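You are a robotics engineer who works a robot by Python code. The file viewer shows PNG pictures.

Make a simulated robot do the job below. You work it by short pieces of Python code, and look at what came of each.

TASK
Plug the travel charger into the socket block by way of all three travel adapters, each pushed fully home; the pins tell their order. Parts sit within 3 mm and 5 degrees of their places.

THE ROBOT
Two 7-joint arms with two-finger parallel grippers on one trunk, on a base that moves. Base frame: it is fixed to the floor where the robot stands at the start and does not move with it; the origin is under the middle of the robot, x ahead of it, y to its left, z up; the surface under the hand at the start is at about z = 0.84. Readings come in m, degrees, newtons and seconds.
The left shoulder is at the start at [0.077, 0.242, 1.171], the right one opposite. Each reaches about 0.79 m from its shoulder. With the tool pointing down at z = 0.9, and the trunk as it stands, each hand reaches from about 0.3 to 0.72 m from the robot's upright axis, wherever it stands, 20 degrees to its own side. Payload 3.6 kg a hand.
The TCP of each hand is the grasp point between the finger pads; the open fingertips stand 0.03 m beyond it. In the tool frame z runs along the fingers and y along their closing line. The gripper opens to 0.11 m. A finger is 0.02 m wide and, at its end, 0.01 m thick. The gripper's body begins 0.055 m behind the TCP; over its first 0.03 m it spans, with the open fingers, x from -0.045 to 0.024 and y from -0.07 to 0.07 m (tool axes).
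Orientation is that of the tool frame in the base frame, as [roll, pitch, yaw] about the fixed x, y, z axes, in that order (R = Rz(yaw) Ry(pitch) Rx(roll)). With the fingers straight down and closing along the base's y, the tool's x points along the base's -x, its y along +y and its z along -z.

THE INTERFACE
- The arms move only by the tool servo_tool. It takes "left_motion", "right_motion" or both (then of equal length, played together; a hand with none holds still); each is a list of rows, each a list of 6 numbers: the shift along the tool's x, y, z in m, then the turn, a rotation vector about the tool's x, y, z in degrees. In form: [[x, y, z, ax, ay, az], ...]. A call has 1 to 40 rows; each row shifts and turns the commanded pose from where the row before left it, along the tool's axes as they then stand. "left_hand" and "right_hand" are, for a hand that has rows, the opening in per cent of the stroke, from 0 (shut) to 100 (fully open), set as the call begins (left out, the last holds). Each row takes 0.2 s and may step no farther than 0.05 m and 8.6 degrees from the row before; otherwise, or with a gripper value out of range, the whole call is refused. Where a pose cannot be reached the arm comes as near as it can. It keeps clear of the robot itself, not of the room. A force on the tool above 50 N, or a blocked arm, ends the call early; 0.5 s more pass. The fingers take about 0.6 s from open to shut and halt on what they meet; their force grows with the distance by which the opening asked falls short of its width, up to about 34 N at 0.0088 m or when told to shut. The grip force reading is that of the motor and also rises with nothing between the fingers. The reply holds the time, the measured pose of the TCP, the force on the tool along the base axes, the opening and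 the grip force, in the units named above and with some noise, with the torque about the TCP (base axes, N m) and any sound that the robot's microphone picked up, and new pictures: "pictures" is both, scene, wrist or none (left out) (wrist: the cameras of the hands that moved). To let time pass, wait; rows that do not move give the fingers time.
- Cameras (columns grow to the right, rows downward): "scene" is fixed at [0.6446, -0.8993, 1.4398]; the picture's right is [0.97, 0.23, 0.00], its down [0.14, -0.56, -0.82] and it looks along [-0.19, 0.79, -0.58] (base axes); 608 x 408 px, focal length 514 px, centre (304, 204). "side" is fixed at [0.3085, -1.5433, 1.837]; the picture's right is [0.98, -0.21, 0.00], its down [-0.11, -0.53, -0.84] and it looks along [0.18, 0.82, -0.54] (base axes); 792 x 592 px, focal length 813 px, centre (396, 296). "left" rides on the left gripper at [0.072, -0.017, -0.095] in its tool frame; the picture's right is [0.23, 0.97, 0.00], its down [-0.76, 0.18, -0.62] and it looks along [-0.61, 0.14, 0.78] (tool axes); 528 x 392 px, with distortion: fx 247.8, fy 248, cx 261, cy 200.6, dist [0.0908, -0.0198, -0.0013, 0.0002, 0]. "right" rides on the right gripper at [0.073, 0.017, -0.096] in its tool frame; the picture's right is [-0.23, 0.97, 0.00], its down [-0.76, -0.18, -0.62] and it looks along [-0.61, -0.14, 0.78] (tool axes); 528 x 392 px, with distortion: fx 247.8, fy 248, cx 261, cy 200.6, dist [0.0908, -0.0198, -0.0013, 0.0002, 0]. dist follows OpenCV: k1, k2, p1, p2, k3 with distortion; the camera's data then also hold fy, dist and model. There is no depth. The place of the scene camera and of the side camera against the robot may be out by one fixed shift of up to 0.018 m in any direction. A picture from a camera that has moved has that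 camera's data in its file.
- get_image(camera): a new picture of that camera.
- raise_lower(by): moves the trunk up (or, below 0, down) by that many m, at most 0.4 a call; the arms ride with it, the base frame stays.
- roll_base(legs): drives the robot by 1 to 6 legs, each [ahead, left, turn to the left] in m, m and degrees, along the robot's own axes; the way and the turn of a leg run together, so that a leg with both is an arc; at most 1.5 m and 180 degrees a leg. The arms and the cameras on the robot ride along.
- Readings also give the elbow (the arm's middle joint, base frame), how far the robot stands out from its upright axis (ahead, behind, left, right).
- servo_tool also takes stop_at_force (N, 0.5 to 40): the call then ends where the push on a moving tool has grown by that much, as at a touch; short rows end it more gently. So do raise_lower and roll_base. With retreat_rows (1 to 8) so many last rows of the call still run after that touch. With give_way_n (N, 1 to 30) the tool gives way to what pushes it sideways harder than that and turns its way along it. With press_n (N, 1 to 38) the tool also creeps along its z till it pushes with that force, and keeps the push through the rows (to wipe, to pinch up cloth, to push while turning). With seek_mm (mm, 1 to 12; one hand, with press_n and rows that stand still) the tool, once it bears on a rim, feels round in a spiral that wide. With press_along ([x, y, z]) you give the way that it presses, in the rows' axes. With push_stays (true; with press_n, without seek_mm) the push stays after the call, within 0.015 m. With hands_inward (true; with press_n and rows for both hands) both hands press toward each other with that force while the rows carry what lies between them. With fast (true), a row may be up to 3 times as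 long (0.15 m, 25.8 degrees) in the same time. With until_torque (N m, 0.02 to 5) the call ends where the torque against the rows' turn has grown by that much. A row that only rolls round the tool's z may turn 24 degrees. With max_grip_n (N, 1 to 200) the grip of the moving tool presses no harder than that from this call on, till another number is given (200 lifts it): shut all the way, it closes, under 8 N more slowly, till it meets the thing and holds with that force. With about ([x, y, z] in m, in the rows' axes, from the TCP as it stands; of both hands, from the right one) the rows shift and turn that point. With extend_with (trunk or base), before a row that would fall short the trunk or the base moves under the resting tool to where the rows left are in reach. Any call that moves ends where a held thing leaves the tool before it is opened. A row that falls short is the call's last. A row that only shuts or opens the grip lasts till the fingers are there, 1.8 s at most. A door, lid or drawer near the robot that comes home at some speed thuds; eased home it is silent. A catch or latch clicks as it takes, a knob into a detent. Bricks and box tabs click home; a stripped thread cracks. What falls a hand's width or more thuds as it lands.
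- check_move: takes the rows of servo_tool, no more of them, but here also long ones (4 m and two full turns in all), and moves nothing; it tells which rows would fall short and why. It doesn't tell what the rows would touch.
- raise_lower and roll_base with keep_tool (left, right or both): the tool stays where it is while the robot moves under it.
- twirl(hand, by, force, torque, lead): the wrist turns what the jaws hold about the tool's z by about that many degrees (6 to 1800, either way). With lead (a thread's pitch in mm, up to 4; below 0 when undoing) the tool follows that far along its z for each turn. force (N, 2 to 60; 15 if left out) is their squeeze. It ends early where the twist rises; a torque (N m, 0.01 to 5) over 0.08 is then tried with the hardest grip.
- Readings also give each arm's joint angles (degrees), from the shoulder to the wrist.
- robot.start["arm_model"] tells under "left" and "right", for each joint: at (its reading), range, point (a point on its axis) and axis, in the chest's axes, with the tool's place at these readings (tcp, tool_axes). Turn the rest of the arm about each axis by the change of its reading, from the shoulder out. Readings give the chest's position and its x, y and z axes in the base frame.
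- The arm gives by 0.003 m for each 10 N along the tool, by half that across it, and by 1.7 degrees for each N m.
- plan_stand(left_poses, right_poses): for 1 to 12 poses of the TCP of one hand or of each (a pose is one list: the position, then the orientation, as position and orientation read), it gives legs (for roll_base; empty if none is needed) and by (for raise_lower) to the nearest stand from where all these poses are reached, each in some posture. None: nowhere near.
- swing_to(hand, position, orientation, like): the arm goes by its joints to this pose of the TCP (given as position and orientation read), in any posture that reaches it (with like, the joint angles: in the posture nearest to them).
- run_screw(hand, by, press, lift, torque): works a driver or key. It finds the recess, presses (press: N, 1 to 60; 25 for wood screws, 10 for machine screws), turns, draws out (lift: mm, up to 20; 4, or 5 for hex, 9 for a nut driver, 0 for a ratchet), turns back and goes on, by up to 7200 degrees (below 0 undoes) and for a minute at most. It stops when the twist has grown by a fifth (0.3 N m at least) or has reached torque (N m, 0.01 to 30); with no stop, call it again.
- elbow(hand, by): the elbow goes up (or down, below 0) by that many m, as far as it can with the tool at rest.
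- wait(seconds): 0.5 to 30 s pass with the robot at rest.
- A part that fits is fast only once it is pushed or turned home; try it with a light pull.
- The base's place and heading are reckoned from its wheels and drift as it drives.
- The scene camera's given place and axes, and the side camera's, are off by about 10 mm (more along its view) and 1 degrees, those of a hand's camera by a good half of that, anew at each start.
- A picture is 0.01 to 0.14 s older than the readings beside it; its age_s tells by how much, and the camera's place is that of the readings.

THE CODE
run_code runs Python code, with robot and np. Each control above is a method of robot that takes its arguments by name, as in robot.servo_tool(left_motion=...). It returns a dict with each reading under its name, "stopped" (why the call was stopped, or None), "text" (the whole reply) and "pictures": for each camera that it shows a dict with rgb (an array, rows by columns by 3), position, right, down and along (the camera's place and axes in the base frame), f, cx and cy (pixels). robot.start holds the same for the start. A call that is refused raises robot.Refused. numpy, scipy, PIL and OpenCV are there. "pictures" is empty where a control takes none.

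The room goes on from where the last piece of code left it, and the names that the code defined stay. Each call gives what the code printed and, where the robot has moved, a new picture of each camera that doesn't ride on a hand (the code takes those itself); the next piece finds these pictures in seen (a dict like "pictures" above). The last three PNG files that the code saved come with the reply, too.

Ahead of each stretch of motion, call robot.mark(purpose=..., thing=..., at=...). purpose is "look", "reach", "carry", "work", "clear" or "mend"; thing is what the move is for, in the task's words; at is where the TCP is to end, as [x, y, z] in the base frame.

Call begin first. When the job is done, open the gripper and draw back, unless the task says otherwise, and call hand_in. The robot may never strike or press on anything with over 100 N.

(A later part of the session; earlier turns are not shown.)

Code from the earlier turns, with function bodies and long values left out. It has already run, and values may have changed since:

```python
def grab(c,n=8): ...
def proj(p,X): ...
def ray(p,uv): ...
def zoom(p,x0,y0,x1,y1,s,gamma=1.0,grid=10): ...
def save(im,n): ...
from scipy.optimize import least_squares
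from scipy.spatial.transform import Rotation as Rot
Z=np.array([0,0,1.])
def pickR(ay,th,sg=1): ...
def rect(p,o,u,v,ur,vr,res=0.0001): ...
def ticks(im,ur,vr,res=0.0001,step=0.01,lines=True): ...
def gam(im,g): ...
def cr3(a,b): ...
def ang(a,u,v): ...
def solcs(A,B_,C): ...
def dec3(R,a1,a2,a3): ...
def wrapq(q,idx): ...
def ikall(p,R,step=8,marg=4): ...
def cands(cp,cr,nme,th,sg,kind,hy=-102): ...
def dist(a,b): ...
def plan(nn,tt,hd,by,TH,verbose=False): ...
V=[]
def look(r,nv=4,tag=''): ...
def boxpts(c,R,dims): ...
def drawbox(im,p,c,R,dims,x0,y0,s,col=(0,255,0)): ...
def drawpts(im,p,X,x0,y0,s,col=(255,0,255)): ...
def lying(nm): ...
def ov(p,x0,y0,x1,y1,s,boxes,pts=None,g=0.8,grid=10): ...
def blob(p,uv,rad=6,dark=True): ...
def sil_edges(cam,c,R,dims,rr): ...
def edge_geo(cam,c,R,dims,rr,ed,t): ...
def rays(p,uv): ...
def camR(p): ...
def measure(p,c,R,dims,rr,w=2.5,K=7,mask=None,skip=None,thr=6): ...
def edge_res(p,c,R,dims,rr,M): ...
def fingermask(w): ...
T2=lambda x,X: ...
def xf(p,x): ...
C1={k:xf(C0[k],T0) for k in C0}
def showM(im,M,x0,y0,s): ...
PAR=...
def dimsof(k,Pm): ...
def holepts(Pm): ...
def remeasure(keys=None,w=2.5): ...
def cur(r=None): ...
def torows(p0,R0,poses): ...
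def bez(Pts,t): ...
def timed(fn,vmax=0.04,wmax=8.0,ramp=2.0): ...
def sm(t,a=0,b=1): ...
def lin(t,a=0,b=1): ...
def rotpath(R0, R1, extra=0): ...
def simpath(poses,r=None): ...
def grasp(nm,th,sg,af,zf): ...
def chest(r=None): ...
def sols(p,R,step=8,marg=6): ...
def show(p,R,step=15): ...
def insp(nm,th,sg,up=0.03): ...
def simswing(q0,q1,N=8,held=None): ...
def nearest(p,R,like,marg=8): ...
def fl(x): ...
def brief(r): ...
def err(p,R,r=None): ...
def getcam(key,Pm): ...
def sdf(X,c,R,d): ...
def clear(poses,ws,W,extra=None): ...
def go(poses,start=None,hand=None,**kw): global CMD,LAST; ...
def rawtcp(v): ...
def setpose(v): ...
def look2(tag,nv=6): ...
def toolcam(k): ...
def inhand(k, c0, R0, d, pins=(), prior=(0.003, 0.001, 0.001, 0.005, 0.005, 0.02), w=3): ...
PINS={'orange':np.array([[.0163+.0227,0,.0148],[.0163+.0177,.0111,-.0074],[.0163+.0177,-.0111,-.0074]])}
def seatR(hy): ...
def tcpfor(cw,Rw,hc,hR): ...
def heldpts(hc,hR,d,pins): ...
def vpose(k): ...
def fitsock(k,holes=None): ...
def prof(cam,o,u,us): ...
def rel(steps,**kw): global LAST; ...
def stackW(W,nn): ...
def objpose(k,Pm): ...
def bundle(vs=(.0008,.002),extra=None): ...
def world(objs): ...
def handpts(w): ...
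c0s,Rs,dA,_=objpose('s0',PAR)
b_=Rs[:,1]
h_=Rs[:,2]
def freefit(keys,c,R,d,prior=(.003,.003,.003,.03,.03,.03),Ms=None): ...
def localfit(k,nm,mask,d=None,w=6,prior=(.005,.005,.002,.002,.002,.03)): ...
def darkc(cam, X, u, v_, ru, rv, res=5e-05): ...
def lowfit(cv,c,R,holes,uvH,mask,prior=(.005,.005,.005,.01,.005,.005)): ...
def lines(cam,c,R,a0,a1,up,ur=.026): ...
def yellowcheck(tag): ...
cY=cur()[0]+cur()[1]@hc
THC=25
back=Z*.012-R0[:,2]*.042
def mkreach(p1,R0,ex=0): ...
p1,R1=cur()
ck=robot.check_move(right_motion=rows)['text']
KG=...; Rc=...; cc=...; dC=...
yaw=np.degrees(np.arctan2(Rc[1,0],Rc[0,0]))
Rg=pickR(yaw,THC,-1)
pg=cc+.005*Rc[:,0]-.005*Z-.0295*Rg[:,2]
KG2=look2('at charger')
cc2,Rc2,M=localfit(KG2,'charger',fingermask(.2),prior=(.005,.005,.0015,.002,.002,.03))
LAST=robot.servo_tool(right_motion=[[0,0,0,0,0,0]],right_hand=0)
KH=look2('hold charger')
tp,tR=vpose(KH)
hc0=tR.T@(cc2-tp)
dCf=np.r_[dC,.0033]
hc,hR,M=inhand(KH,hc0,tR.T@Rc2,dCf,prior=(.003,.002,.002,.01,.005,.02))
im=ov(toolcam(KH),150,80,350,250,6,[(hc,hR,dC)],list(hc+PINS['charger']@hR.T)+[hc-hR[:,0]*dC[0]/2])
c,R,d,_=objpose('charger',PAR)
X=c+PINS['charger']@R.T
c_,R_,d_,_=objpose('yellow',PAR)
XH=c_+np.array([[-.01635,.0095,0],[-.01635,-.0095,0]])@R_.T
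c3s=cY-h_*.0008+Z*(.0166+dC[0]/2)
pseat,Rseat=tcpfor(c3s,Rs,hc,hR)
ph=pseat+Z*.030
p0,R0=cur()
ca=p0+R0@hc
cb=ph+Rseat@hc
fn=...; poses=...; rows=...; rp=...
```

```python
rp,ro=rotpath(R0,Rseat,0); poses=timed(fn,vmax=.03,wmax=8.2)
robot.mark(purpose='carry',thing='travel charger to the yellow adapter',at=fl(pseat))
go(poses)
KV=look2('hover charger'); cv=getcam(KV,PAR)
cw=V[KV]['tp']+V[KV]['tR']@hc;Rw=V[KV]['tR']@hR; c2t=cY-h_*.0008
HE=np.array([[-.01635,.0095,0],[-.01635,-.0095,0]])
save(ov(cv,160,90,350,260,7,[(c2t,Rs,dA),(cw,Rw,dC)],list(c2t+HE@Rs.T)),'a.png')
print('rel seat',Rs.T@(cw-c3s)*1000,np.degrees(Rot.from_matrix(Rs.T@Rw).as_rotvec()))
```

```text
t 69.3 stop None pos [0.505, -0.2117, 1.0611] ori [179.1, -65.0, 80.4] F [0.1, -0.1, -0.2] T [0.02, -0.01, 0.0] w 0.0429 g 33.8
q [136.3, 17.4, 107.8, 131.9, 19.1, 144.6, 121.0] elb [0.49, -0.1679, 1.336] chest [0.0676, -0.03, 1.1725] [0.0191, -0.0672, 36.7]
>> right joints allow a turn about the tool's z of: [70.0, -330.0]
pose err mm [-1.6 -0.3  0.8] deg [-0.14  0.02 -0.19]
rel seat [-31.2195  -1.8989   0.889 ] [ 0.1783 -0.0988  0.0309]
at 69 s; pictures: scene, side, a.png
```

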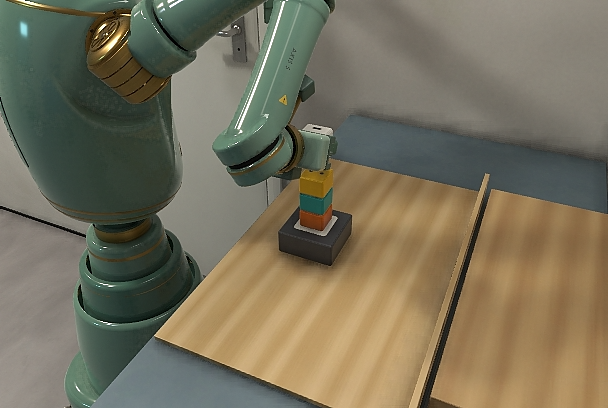

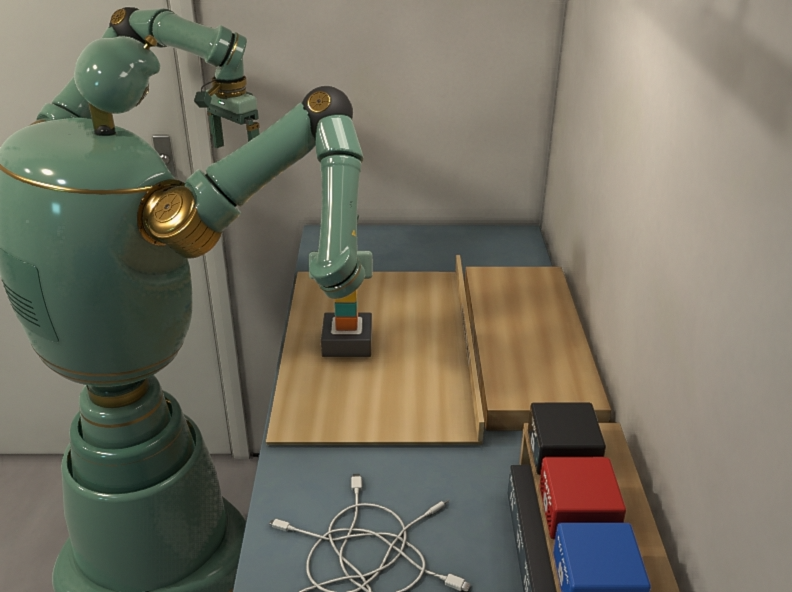

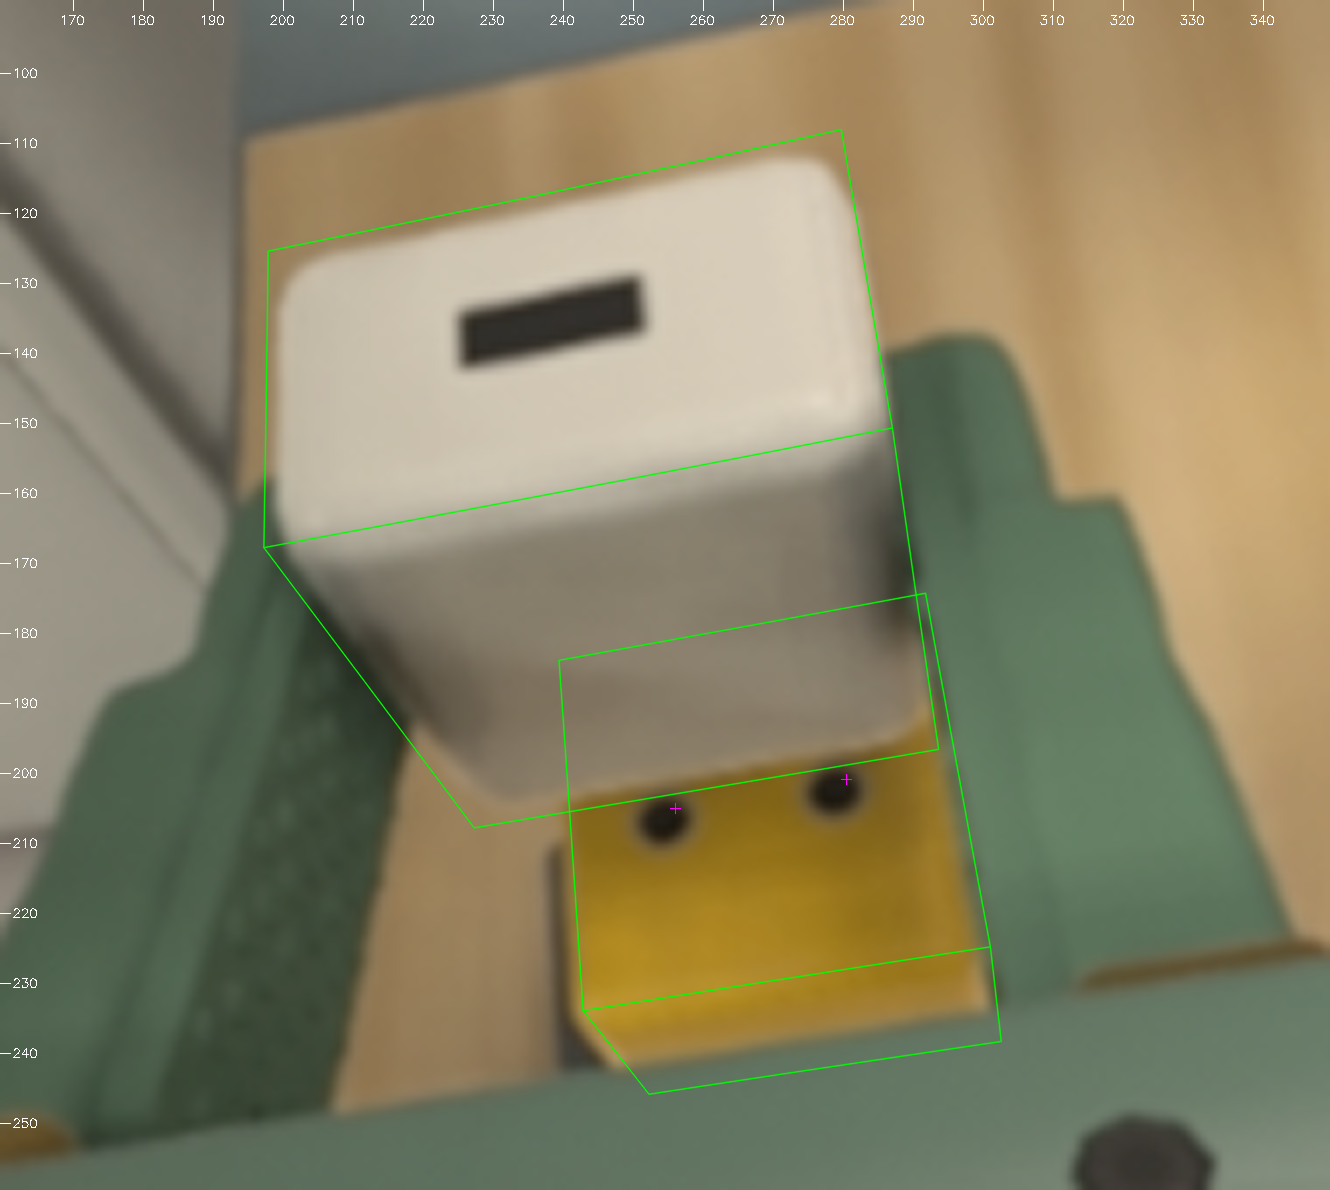

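```python
Hh=np.array([darkc(cv,c2t+Rs@x-b_*.0015+h_*.001,b_,h_,.0036,.0032) for x in HE]); print('holes rel model',(Hh-c2t)@Rs*1000,'spacing',np.linalg.norm(Hh[0]-Hh[1]))
def chargerfit(ks,pitch=.004):
    cams_=[toolcam(k) for k in ks]; ports=[proj(cm,darkc(cm,hc-hR[:,0]*dC[0]/2,hR[:,1],hR[:,2],.010,.0055,.0001))[0] for cm in cams_]; print(ports)
    x=np.r_[np.zeros(6),dC,.0035,.0003]; po=lambda x:(hc+hR@x[:3],hR@Rot.from_rotvec(x[3:6]).as_matrix())
    for it in range(2):
        Ms=[measure(cm,*po(x),x[6:9],x[9],w=2.5,K=11,mask=fingermask(.043)) for cm in cams_]
        def f(x):
            c,R=po(x); r=[np.sign(e)*np.sqrt(np.log1p((e/.4)**2))*.5 for cm,M in zip(cams_,Ms) for e in edge_res(cm,c,R,x[6:9],x[9],M)]
            r+=[(proj(cm,c-R[:,0]*(x[6]/2+x[10]))[0]-uv)/.3 for cm,uv in zip(cams_,ports)]
            return np.concatenate(r+[x[:6]/[.003,.001,.003,.005,pitch,.005],(x[6:]-[.0465,.0429,.0261,.0035,.0003])/[.0006,.0003,.0007,.0007,.0004]])
        s=least_squares(f,x,x_scale=[.001]*3+[.01]*3+[.001]*5); x=s.x
    print(np.round(x*1000,2),np.round(np.sqrt(np.diag(np.linalg.inv(s.jac.T@s.jac)))*1000,2),np.sqrt(np.mean(s.fun**2))); return po(x)+(x[6:9],)
for ks in([KH],[KV],[KH,KV]):
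    c_,R_,d_=chargerfit(ks); tp,tR=vpose(KV); tip=tp+tR@(c_+R_[:,0]*(d_[0]/2+.019)); print(ks,'pin tips rel holes (a,b,h)',Rs.T@(tip-Hh.mean(0))*1000,'yaw',np.degrees(np.arcsin((tR@R_[:,1])@h_)),np.degrees(np.arcsin((Hh[0]-Hh[1])@h_/.019)))
S4=grab('scene'); C1['scene5']=dict(C1['scene'],avg=S4['avg'],rgb=S4['rgb']); sc=getcam('scene5',PAR)
cw=tp+tR@c_;Rw=tR@R_
save(ov(sc,285,110,350,215,10,[(c2t,Rs,dA),(cw,Rw,d_)],[cw-Rw[:,0]*d_[0]/2]+list(cw+PINS['charger']@Rw.T)+list(Hh)),'a.png')
ur=(-.03,.03);save(ticks(gam(rect(cv,c2t+Z*.01635,b_,h_,ur,ur,.00007),.8),ur,ur,.00007,step=.005),'b.png')
```

```text
holes rel model [[-16.35     8.1428   1.2109]
 [-16.35   -10.8102   1.2777]] spacing 0.018953126314342622
[array([238.199 , 135.3388])]
[-0.59 -0.07  0.4   0.02 -1.6   0.95 46.84 42.81 26.04  4.16  0.95] [0.94 0.2  0.69 4.74 3.88 4.74 0.54 0.27 0.49 0.55 0.28] 0.3669394314502257
[25] pin tips rel holes (a,b,h) [-12.878   -0.5744   0.1887] yaw 0.1795301898805168 -0.20129980187237986
[array([238.1204, 135.561 ])]
[-0.71 -0.11  0.27  0.17 -0.94  1.58 46.77 42.8  26.44  3.84  0.68] [0.93 0.2  0.69 4.77 3.88 4.75 0.54 0.27 0.5  0.55 0.28] 0.3511884385521783
[26] pin tips rel holes (a,b,h) [-13.03    -0.5856   0.0306] yaw 0.1876650202076173 -0.20129980187237986
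[array([238.199 , 135.3388]), array([238.1204, 135.561 ])]
[-0.67 -0.08  0.3   0.21 -1.13  2.11 46.81 42.78 26.44  4.07  0.82] [0.87 0.18 0.63 4.64 3.86 4.67 0.53 0.27 0.47 0.52 0.26] 0.38846247748667695
[25, 26] pin tips rel holes (a,b,h) [-12.9753  -0.5332   0.0641] yaw 0.189924941429152 -0.20129980187237986
at 69 s; pictures: a.png, b.png
```

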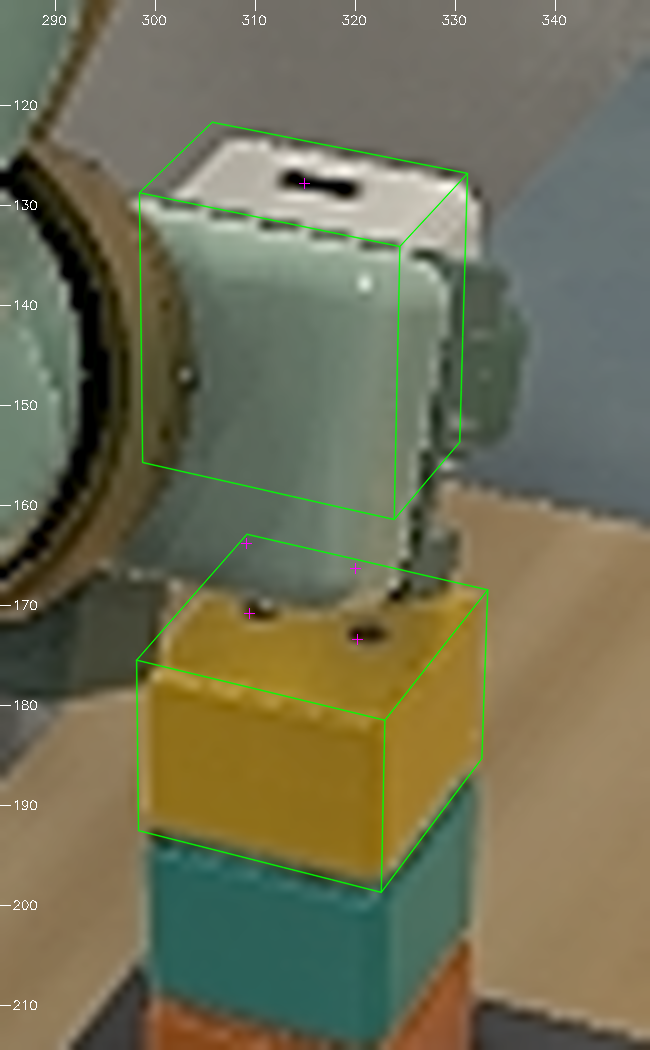

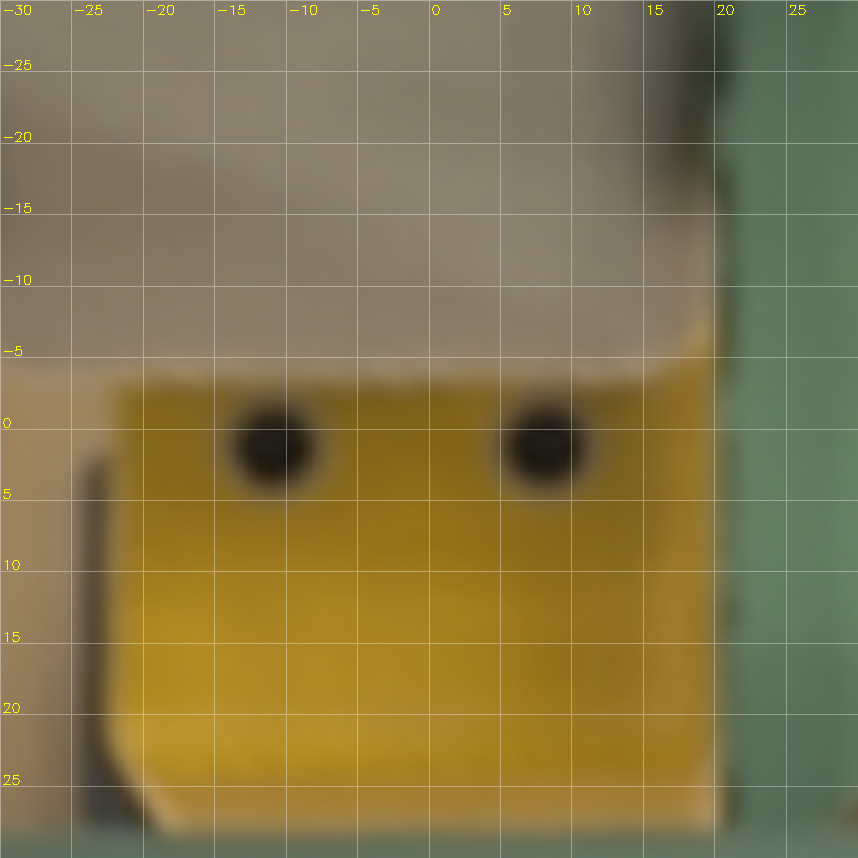

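```python
robot.mark(purpose='work',thing='push the travel charger into the yellow adapter',at=fl(pseat))
rel([b_*.00045-Z*.003,-Z*.004,-Z*.003]+[-Z*.002]*6,stop_at_force=6)
print('height above seat mm',(cur()[0]-pseat)*1000)
k=look2('charger in'); cv=getcam(k,PAR)
save(ov(cv,160,90,350,260,6,[],None),'a.png')
```

```text
t 70.7 stop stopped in row 5 (right hand): the force on the tool changed by as much as was asked; the commanded pose now lies on the row's line, as far along as the tool got pos [0.5073, -0.2105, 1.0528] ori [178.9, -65.1, 80.6] F [0.0, -0.2, 0.2] T [-0.01, -0.02, 0.0] w 0.0429 g 33.6
q [134.5, 18.2, 109.2, 131.5, 20.4, 144.6, 120.1] elb [0.4965, -0.1692, 1.3282] chest [0.0675, -0.0302, 1.1725] [0.0191, -0.0672, 36.7]
>> right joints allow a turn about the tool's z of: [70.0, -330.0]
>> stopped in row 5 (right hand): the force on the tool changed by as much as was asked; the commanded pose now lies on the row's line, as far along as the tool got
moved mm [ 2.3  1.2 -8.3]
height above seat mm [ 0.6998  0.9335 22.4873]
at 71 s; pictures: scene, side, a.png
```

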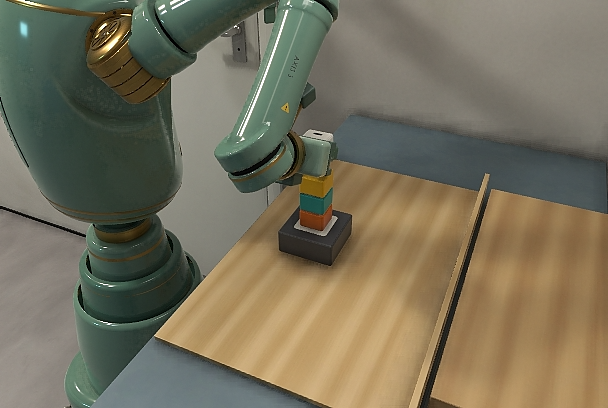

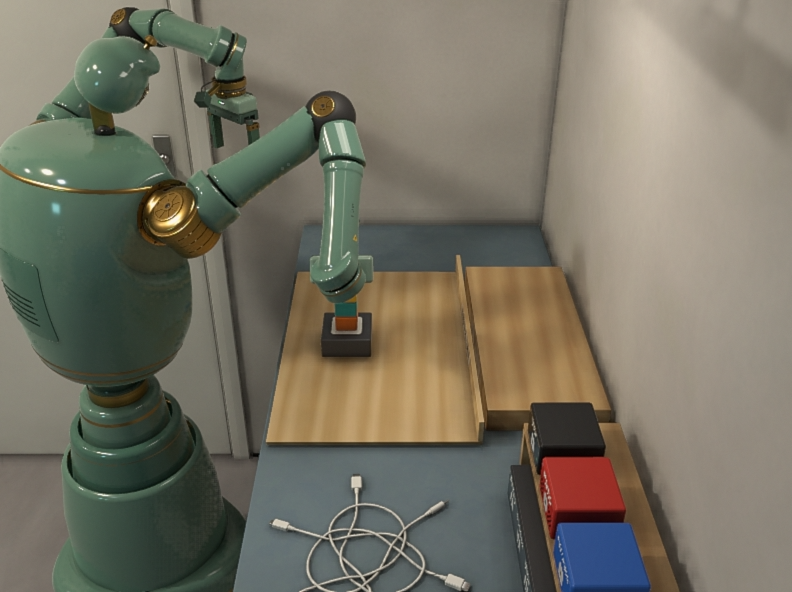

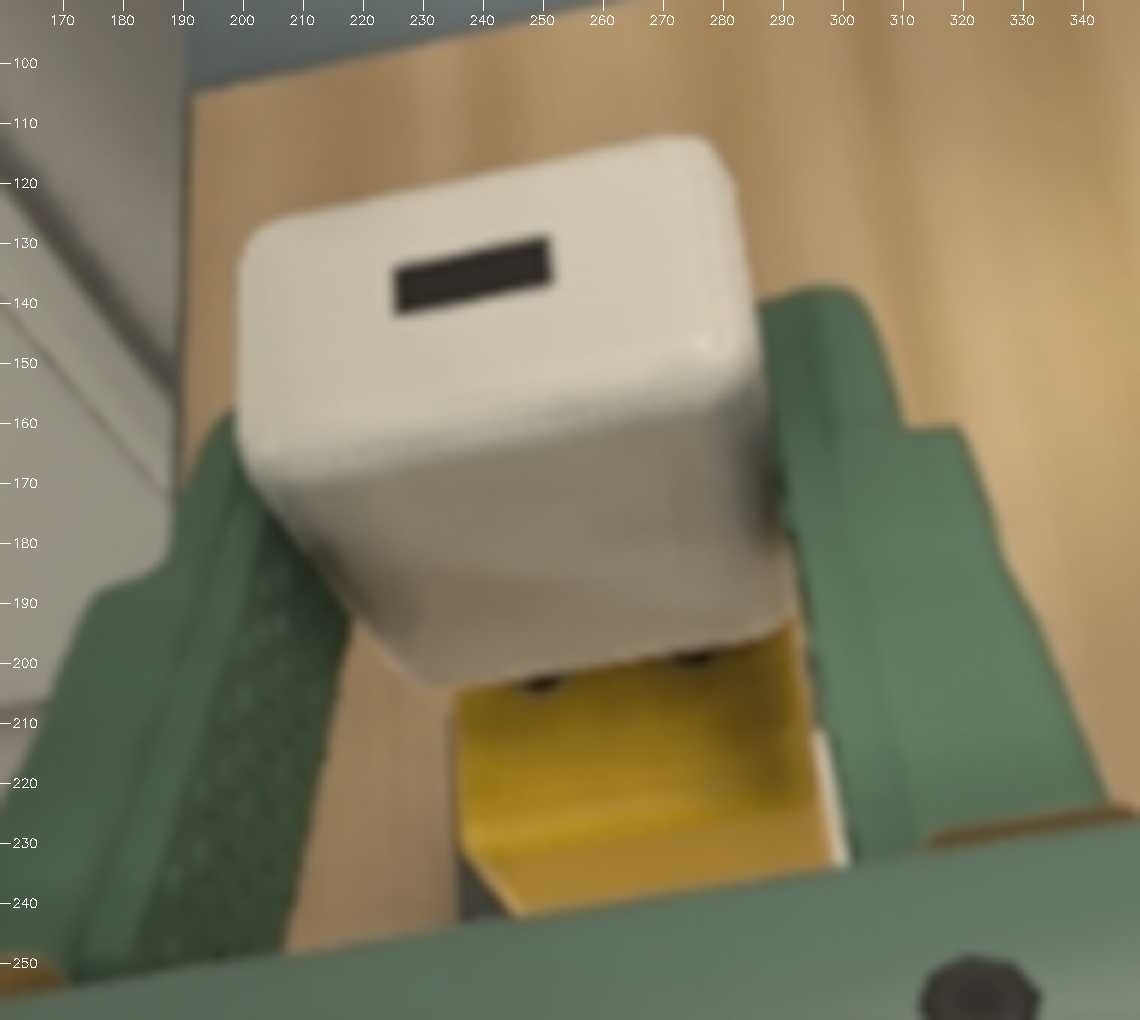

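```python
KI=len(V)-1; tp,tR=vpose(KI); cv=getcam(KI,PAR); c_,R_,d_=chargerfit([KH,KV,KI]); cw=tp+tR@c_;Rw=tR@R_
tip=cw+Rw[:,0]*(d_[0]/2+.019); print('tip z',tip[2],'model top',c2t[2]+.01635)
ur=(-.025,.025);vr=(-.012,.028)
ims=[]
for kk,dz in((KI,0),(KI,-.003)):
    o=tip+Z*dz; ims.append(ticks(gam(rect(getcam(kk,PAR),o,b_,h_,ur,vr,.00006),.7),ur,vr,.00006,step=.005))
save(np.hstack(ims),'b.png')
for dz in(0,-.002,-.004):
    o=tip+Z*dz; us=np.arange(-.026,.026,.00002)
    for hh in(.0025,.0032):
        pr=prof(cv,o+h_*hh,b_,us).mean(1); bg=np.median(pr[np.abs(us)<.004]); out=[]
        for s_ in(-1,1):
            m_=np.abs(us-s_*.0095+.001)<.005; w_=np.clip(bg*.9-pr[m_],0,None); out.append((w_*us[m_]).sum()/max(w_.sum(),1e-9))
        print(dz,hh,np.round(np.array(out)*1000,2),round((out[1]-out[0])*1000,2))
S5=grab('scene'); C1['scene6']=dict(C1['scene'],avg=S5['avg'],rgb=S5['rgb']); sc=getcam('scene6',PAR)
save(ov(sc,285,110,350,240,8,[],[cw-Rw[:,0]*d_[0]/2]+list(cw+PINS['charger']@Rw.T)),'a.png')
sd=getcam('side4',PAR); uvs=[blob(sd,(340,281.8),3),blob(sd,(349.8,281.8),3)]; s5=getcam('scene5',PAR); uv5=blob(s5,(321.2,172.9),3)
for uv,cm in((uvs[0],sd),(uvs[1],sd),(uv5,s5)):
    d=ray(cm,uv); X=cm['position']+d*((c0s-cm['position'])@h_)/(d@h_); print('hole on the stack axis plane',X,(X-c0s)@b_)
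```

```text
[array([238.199 , 135.3388]), array([238.1204, 135.561 ]), array([238.1004, 135.5613])]
[-0.75 -0.06  0.33  0.24 -0.9   3.04 46.79 42.77 26.62  4.13  0.79] [0.84 0.17 0.6  4.43 3.84 4.49 0.53 0.26 0.44 0.5  0.25] 0.3445752090917535
tip z 1.0032660851873048 model top 0.9997643942851739
0 0.0025 [-9.75  8.48] 18.24
0 0.0032 [-9.79  8.9 ] 18.69
-0.002 0.0025 [-10.18   8.92] 19.1
-0.002 0.0032 [-10.04   9.27] 19.31
-0.004 0.0025 [0.   9.38] 9.38
-0.004 0.0032 [0.   9.44] 9.44
hole on the stack axis plane [ 0.5013 -0.1889  1.0006] -0.009508694537119092
hole on the stack axis plane [ 0.5197 -0.1923  1.0006] 0.009235787613733502
hole on the stack axis plane [ 0.5198 -0.1923  1.0006] 0.00933898916329561
at 71 s; pictures: b.png, a.png
```

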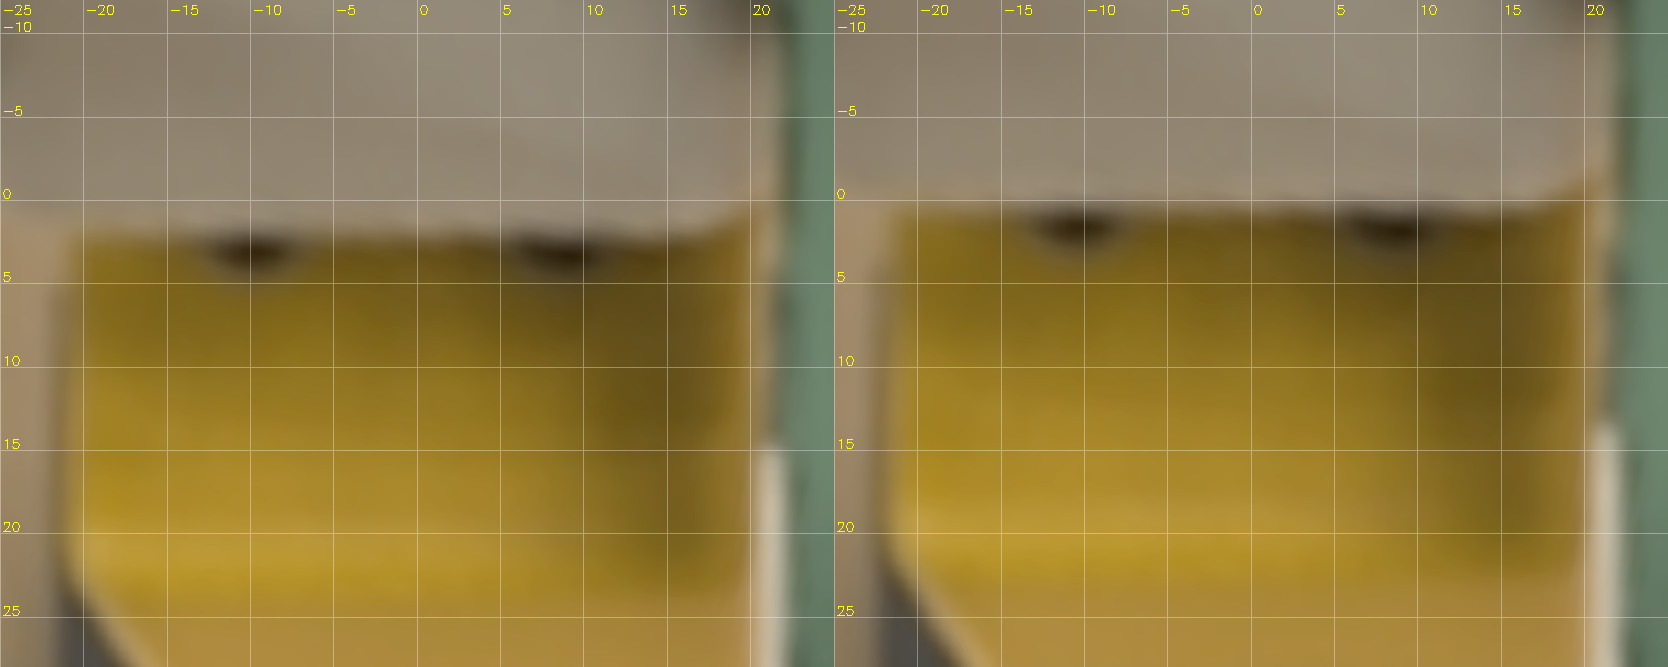

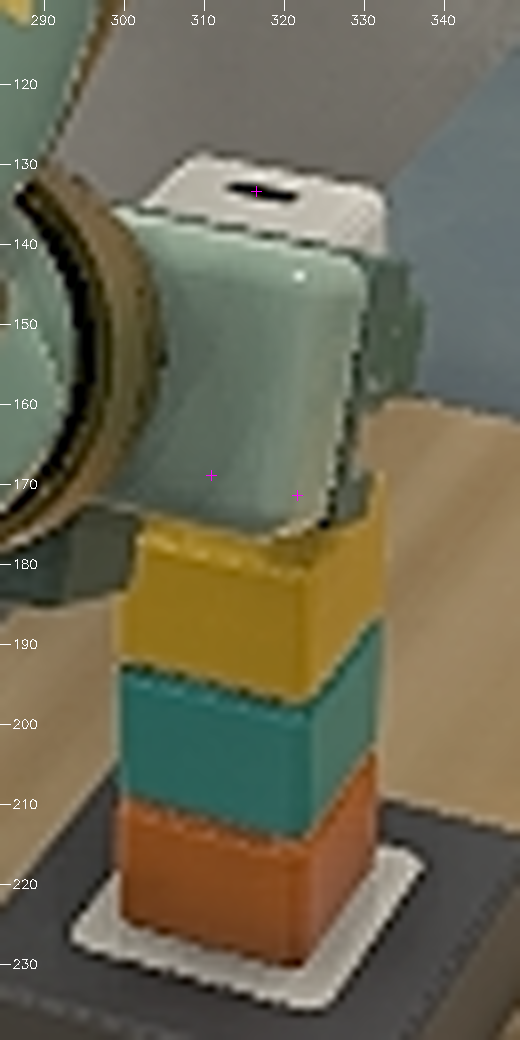

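```python
rel([h_*.0008-b_*.00065,-Z*.0015,-Z*.0015,-Z*.0015]+[-Z*.002]*3,stop_at_force=9)
print('height above seat mm',(cur()[0]-pseat)*1000)
k=look2('charger in 2'); cv=getcam(k,PAR)
save(ov(cv,160,90,350,260,6,[],None),'a.png')
```

```text
t 72.5 stop None pos [0.5054, -0.2129, 1.0414] ori [178.9, -65.3, 80.7] F [0.2, 0.2, 3.9] T [0.08, -0.01, 0.03] w 0.0429 g 33.5
q [133.1, 19.8, 110.6, 131.1, 21.4, 144.1, 118.8] elb [0.4991, -0.1754, 1.3203] chest [0.0674, -0.0301, 1.1725] [0.0191, -0.0672, 36.7]
>> right joints allow a turn about the tool's z of: [70.0, -330.0]
moved mm [ -1.9  -2.4 -11.4]
height above seat mm [-1.2002 -1.4665 11.0873]
at 73 s; pictures: scene, side, a.png
```

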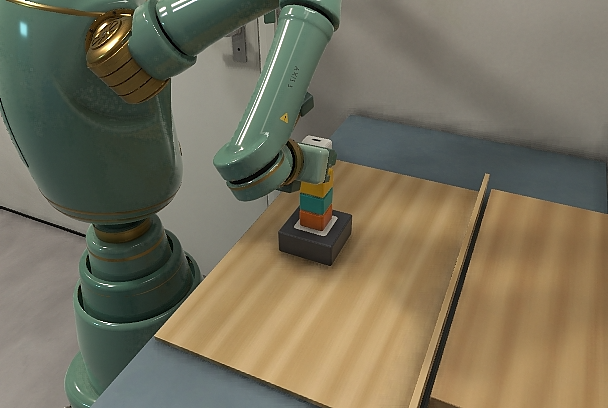

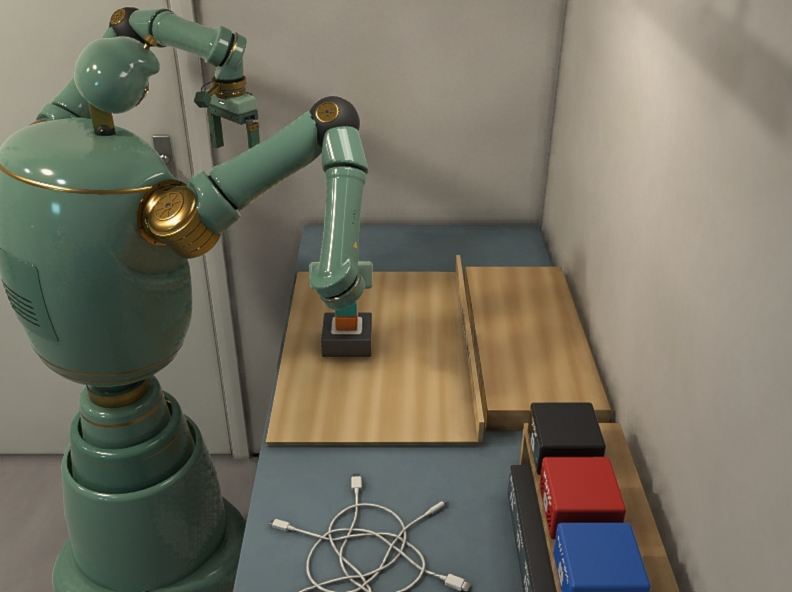

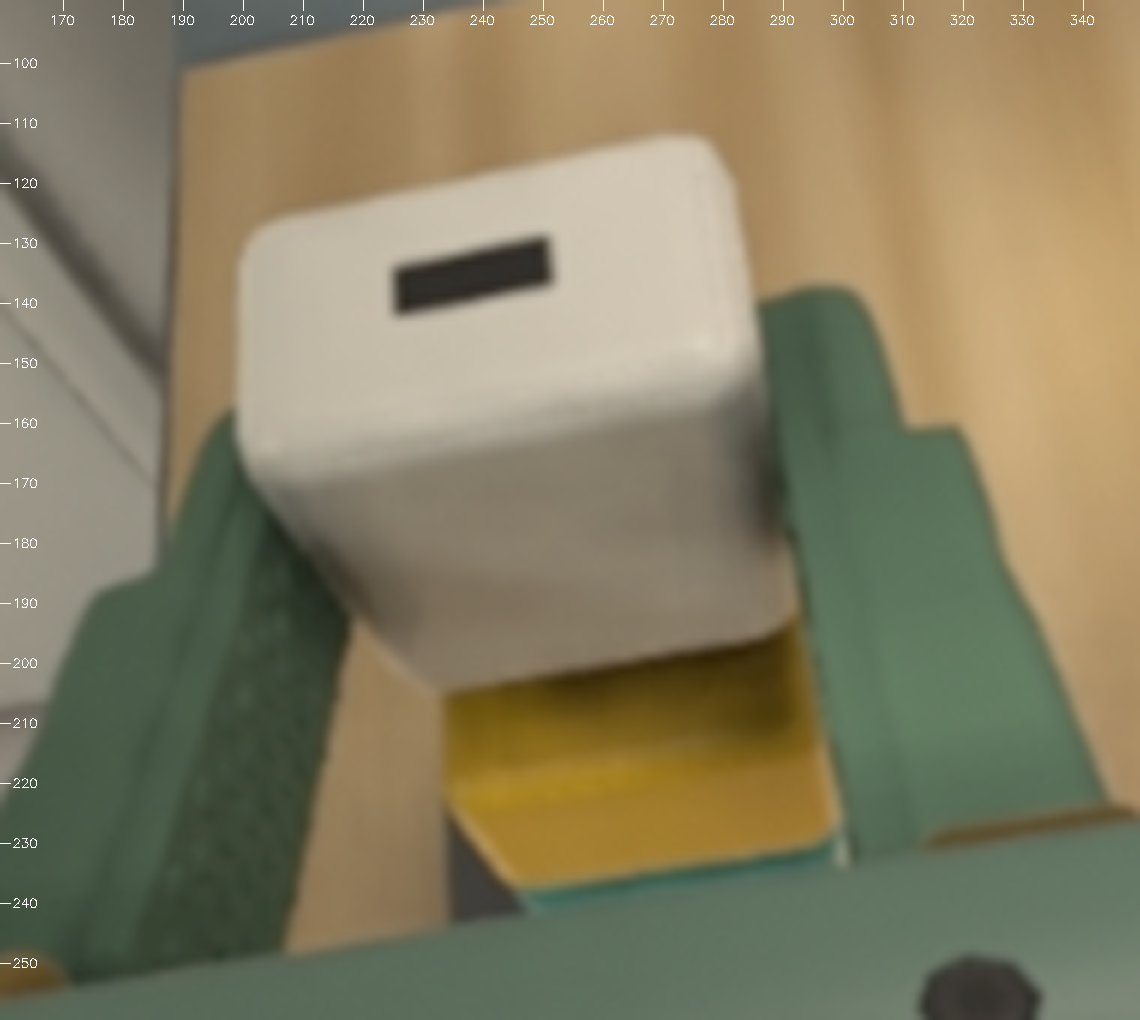

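```python
rel([-Z*.003]*2+[-Z*.0015]*8,stop_at_force=18)
print('height above seat mm',(cur()[0]-pseat)*1000)
k=look2('charger home'); cv=getcam(k,PAR)
save(ov(cv,160,90,350,260,6,[],None),'a.png')
p0,R0=cur(); back=Z*.045-R0[:,2]*.06; b2=back+h_*.05+b_*.07+Z*.03
poses=[(p0,R0)]+timed(lambda t:(bez([p0,p0+back,p0+b2],t),R0),vmax=.03); print(len(poses),robot.check_move(right_motion=torows(p0,R0,poses))['text'])
```

```text
t 74.8 stop stopped in row 9 (right hand): the force on the tool changed by as much as was asked; the commanded pose now lies on the row's line, as far along as the tool got pos [0.5048, -0.2133, 1.0335] ori [178.9, -65.5, 80.6] F [-0.2, -1.0, 2.7] T [-0.07, 0.11, -0.01] w 0.0429 g 33.8
q [131.6, 20.9, 112.0, 130.8, 22.4, 143.9, 117.8] elb [0.5036, -0.1754, 1.3122] chest [0.0673, -0.0301, 1.1724] [0.0191, -0.0671, 36.7]
>> right joints allow a turn about the tool's z of: [70.0, -330.0]
>> heard: snap
>> stopped in row 9 (right hand): the force on the tool changed by as much as was asked; the commanded pose now lies on the row's line, as far along as the tool got
moved mm [-0.6 -0.4 -7.9]
height above seat mm [-1.8002 -1.8665  3.1873]
9 every row is in reach
at 75 s; pictures: scene, side, a.png
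```

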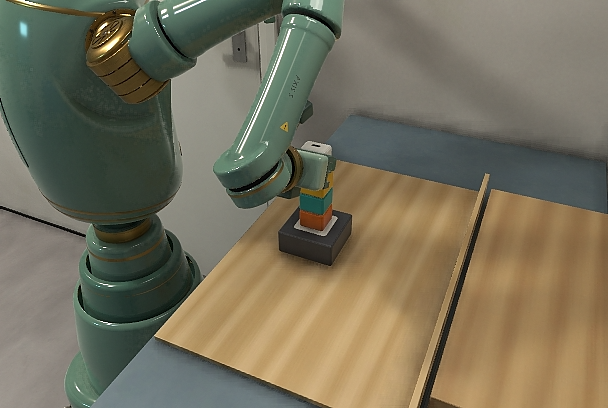

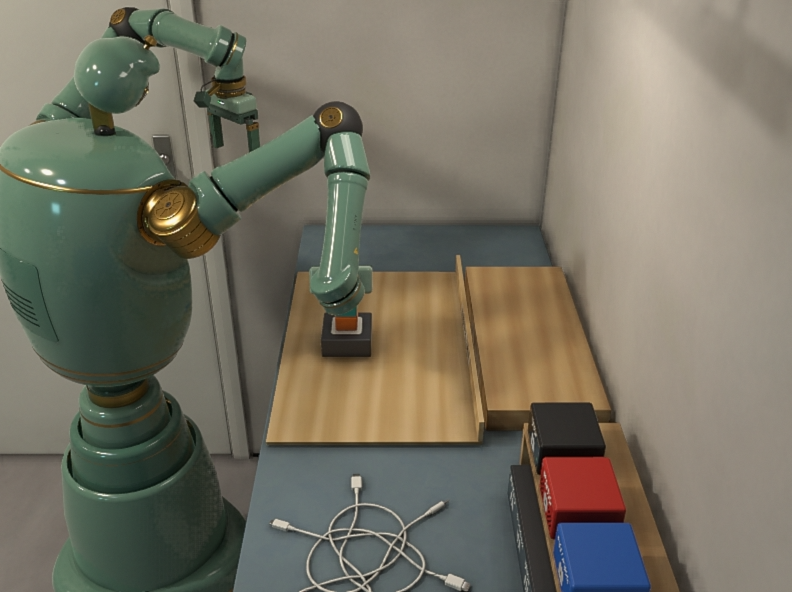

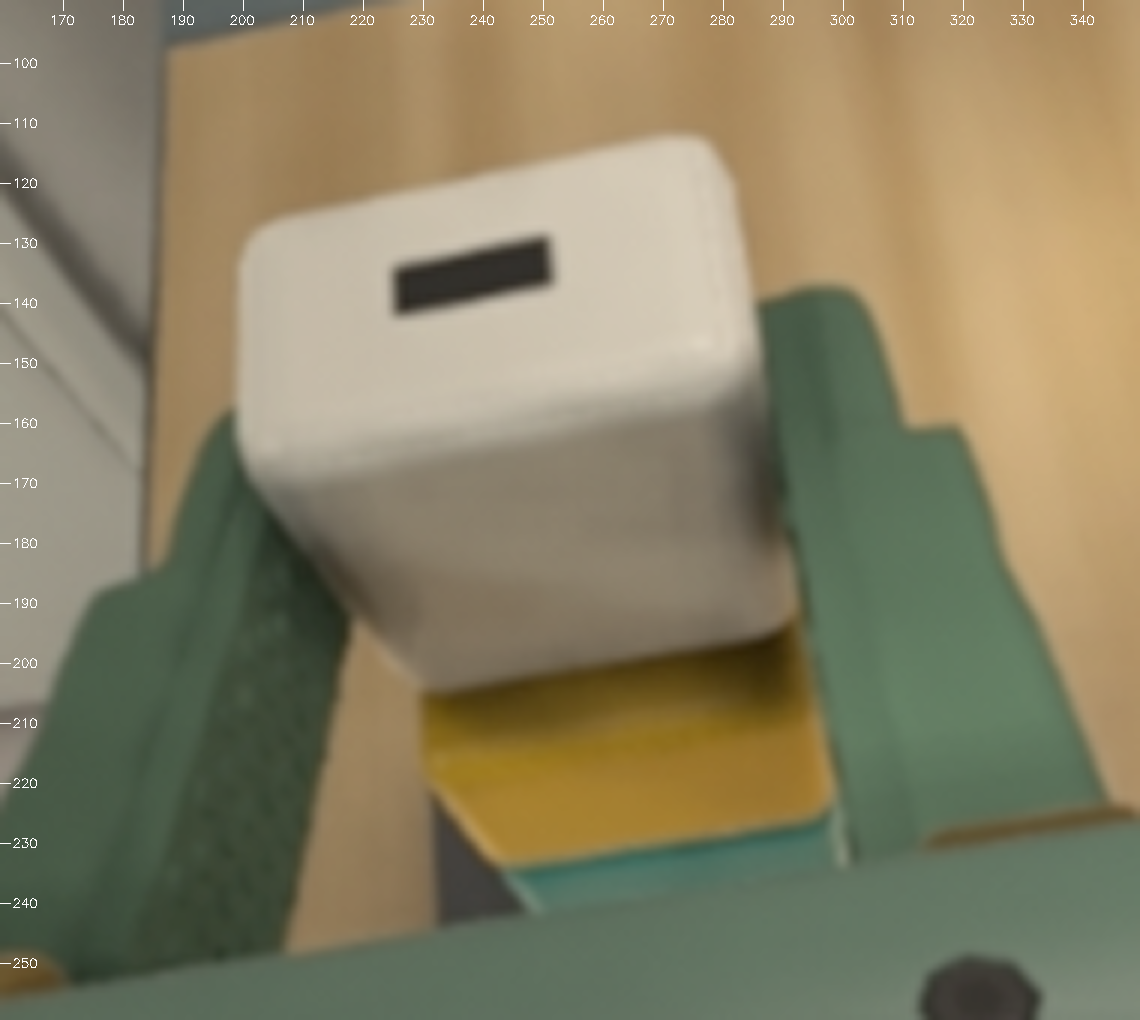

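```python
p0,R0=cur(); back=Z*.02-R0[:,2]*.08; b2=back+h_*.04+b_*.10+Z*.02
fn=lambda t:(bez([p0,p0+back*.7,p0+back*1.1,p0+b2],t),R0)
poses=[(p0,R0)]+timed(fn,vmax=.03)
W=world(['block','s0','s1','s2']); W['ch']=(p0+R0@hc,Rs,dC); clear([fn(t) for t in np.linspace(0,1,50)],.08,W)
ck=robot.check_move(right_motion=torows(p0,R0,poses))['text']; print(ck)
if 'every row' in ck:
    robot.mark(purpose='clear',thing='travel charger',at=fl(p0+b2))
    go(poses,hand=100)
    k=look2('end'); S6={c:grab(c) for c in('scene','side')}
    save(np.hstack([zoom(S6['scene'],275,130,360,270,7,0.8),zoom(S6['side'],305,230,390,370,7,0.8)]),'b.png')
    save(zoom(V[k],0,0,528,300,3,0.8,50),'a.png')
```

```text
{('fing', 's2'): (23.0, 0), ('fing', 'ch'): (18.4, 8)}
every row is in reach
t 78.0 stop None pos [0.5837, -0.3412, 1.1037] ori [179.4, -65.2, 80.1] F [-0.1, -0.1, 0.7] T [0.02, -0.03, -0.02] w 0.1097 g 0.0
q [148.7, 35.5, 99.3, 97.6, 8.1, 149.6, 138.1] elb [0.4774, -0.2814, 1.3462] chest [0.0675, -0.0304, 1.1722] [0.0191, -0.0672, 36.7]
>> right joints allow a turn about the tool's z of: [40.0, -340.0]
pose err mm [ 1.3  1.3 -3. ] deg [-0.26  0.26 -0.05]
at 78 s; pictures: scene, side, b.png, a.png
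```

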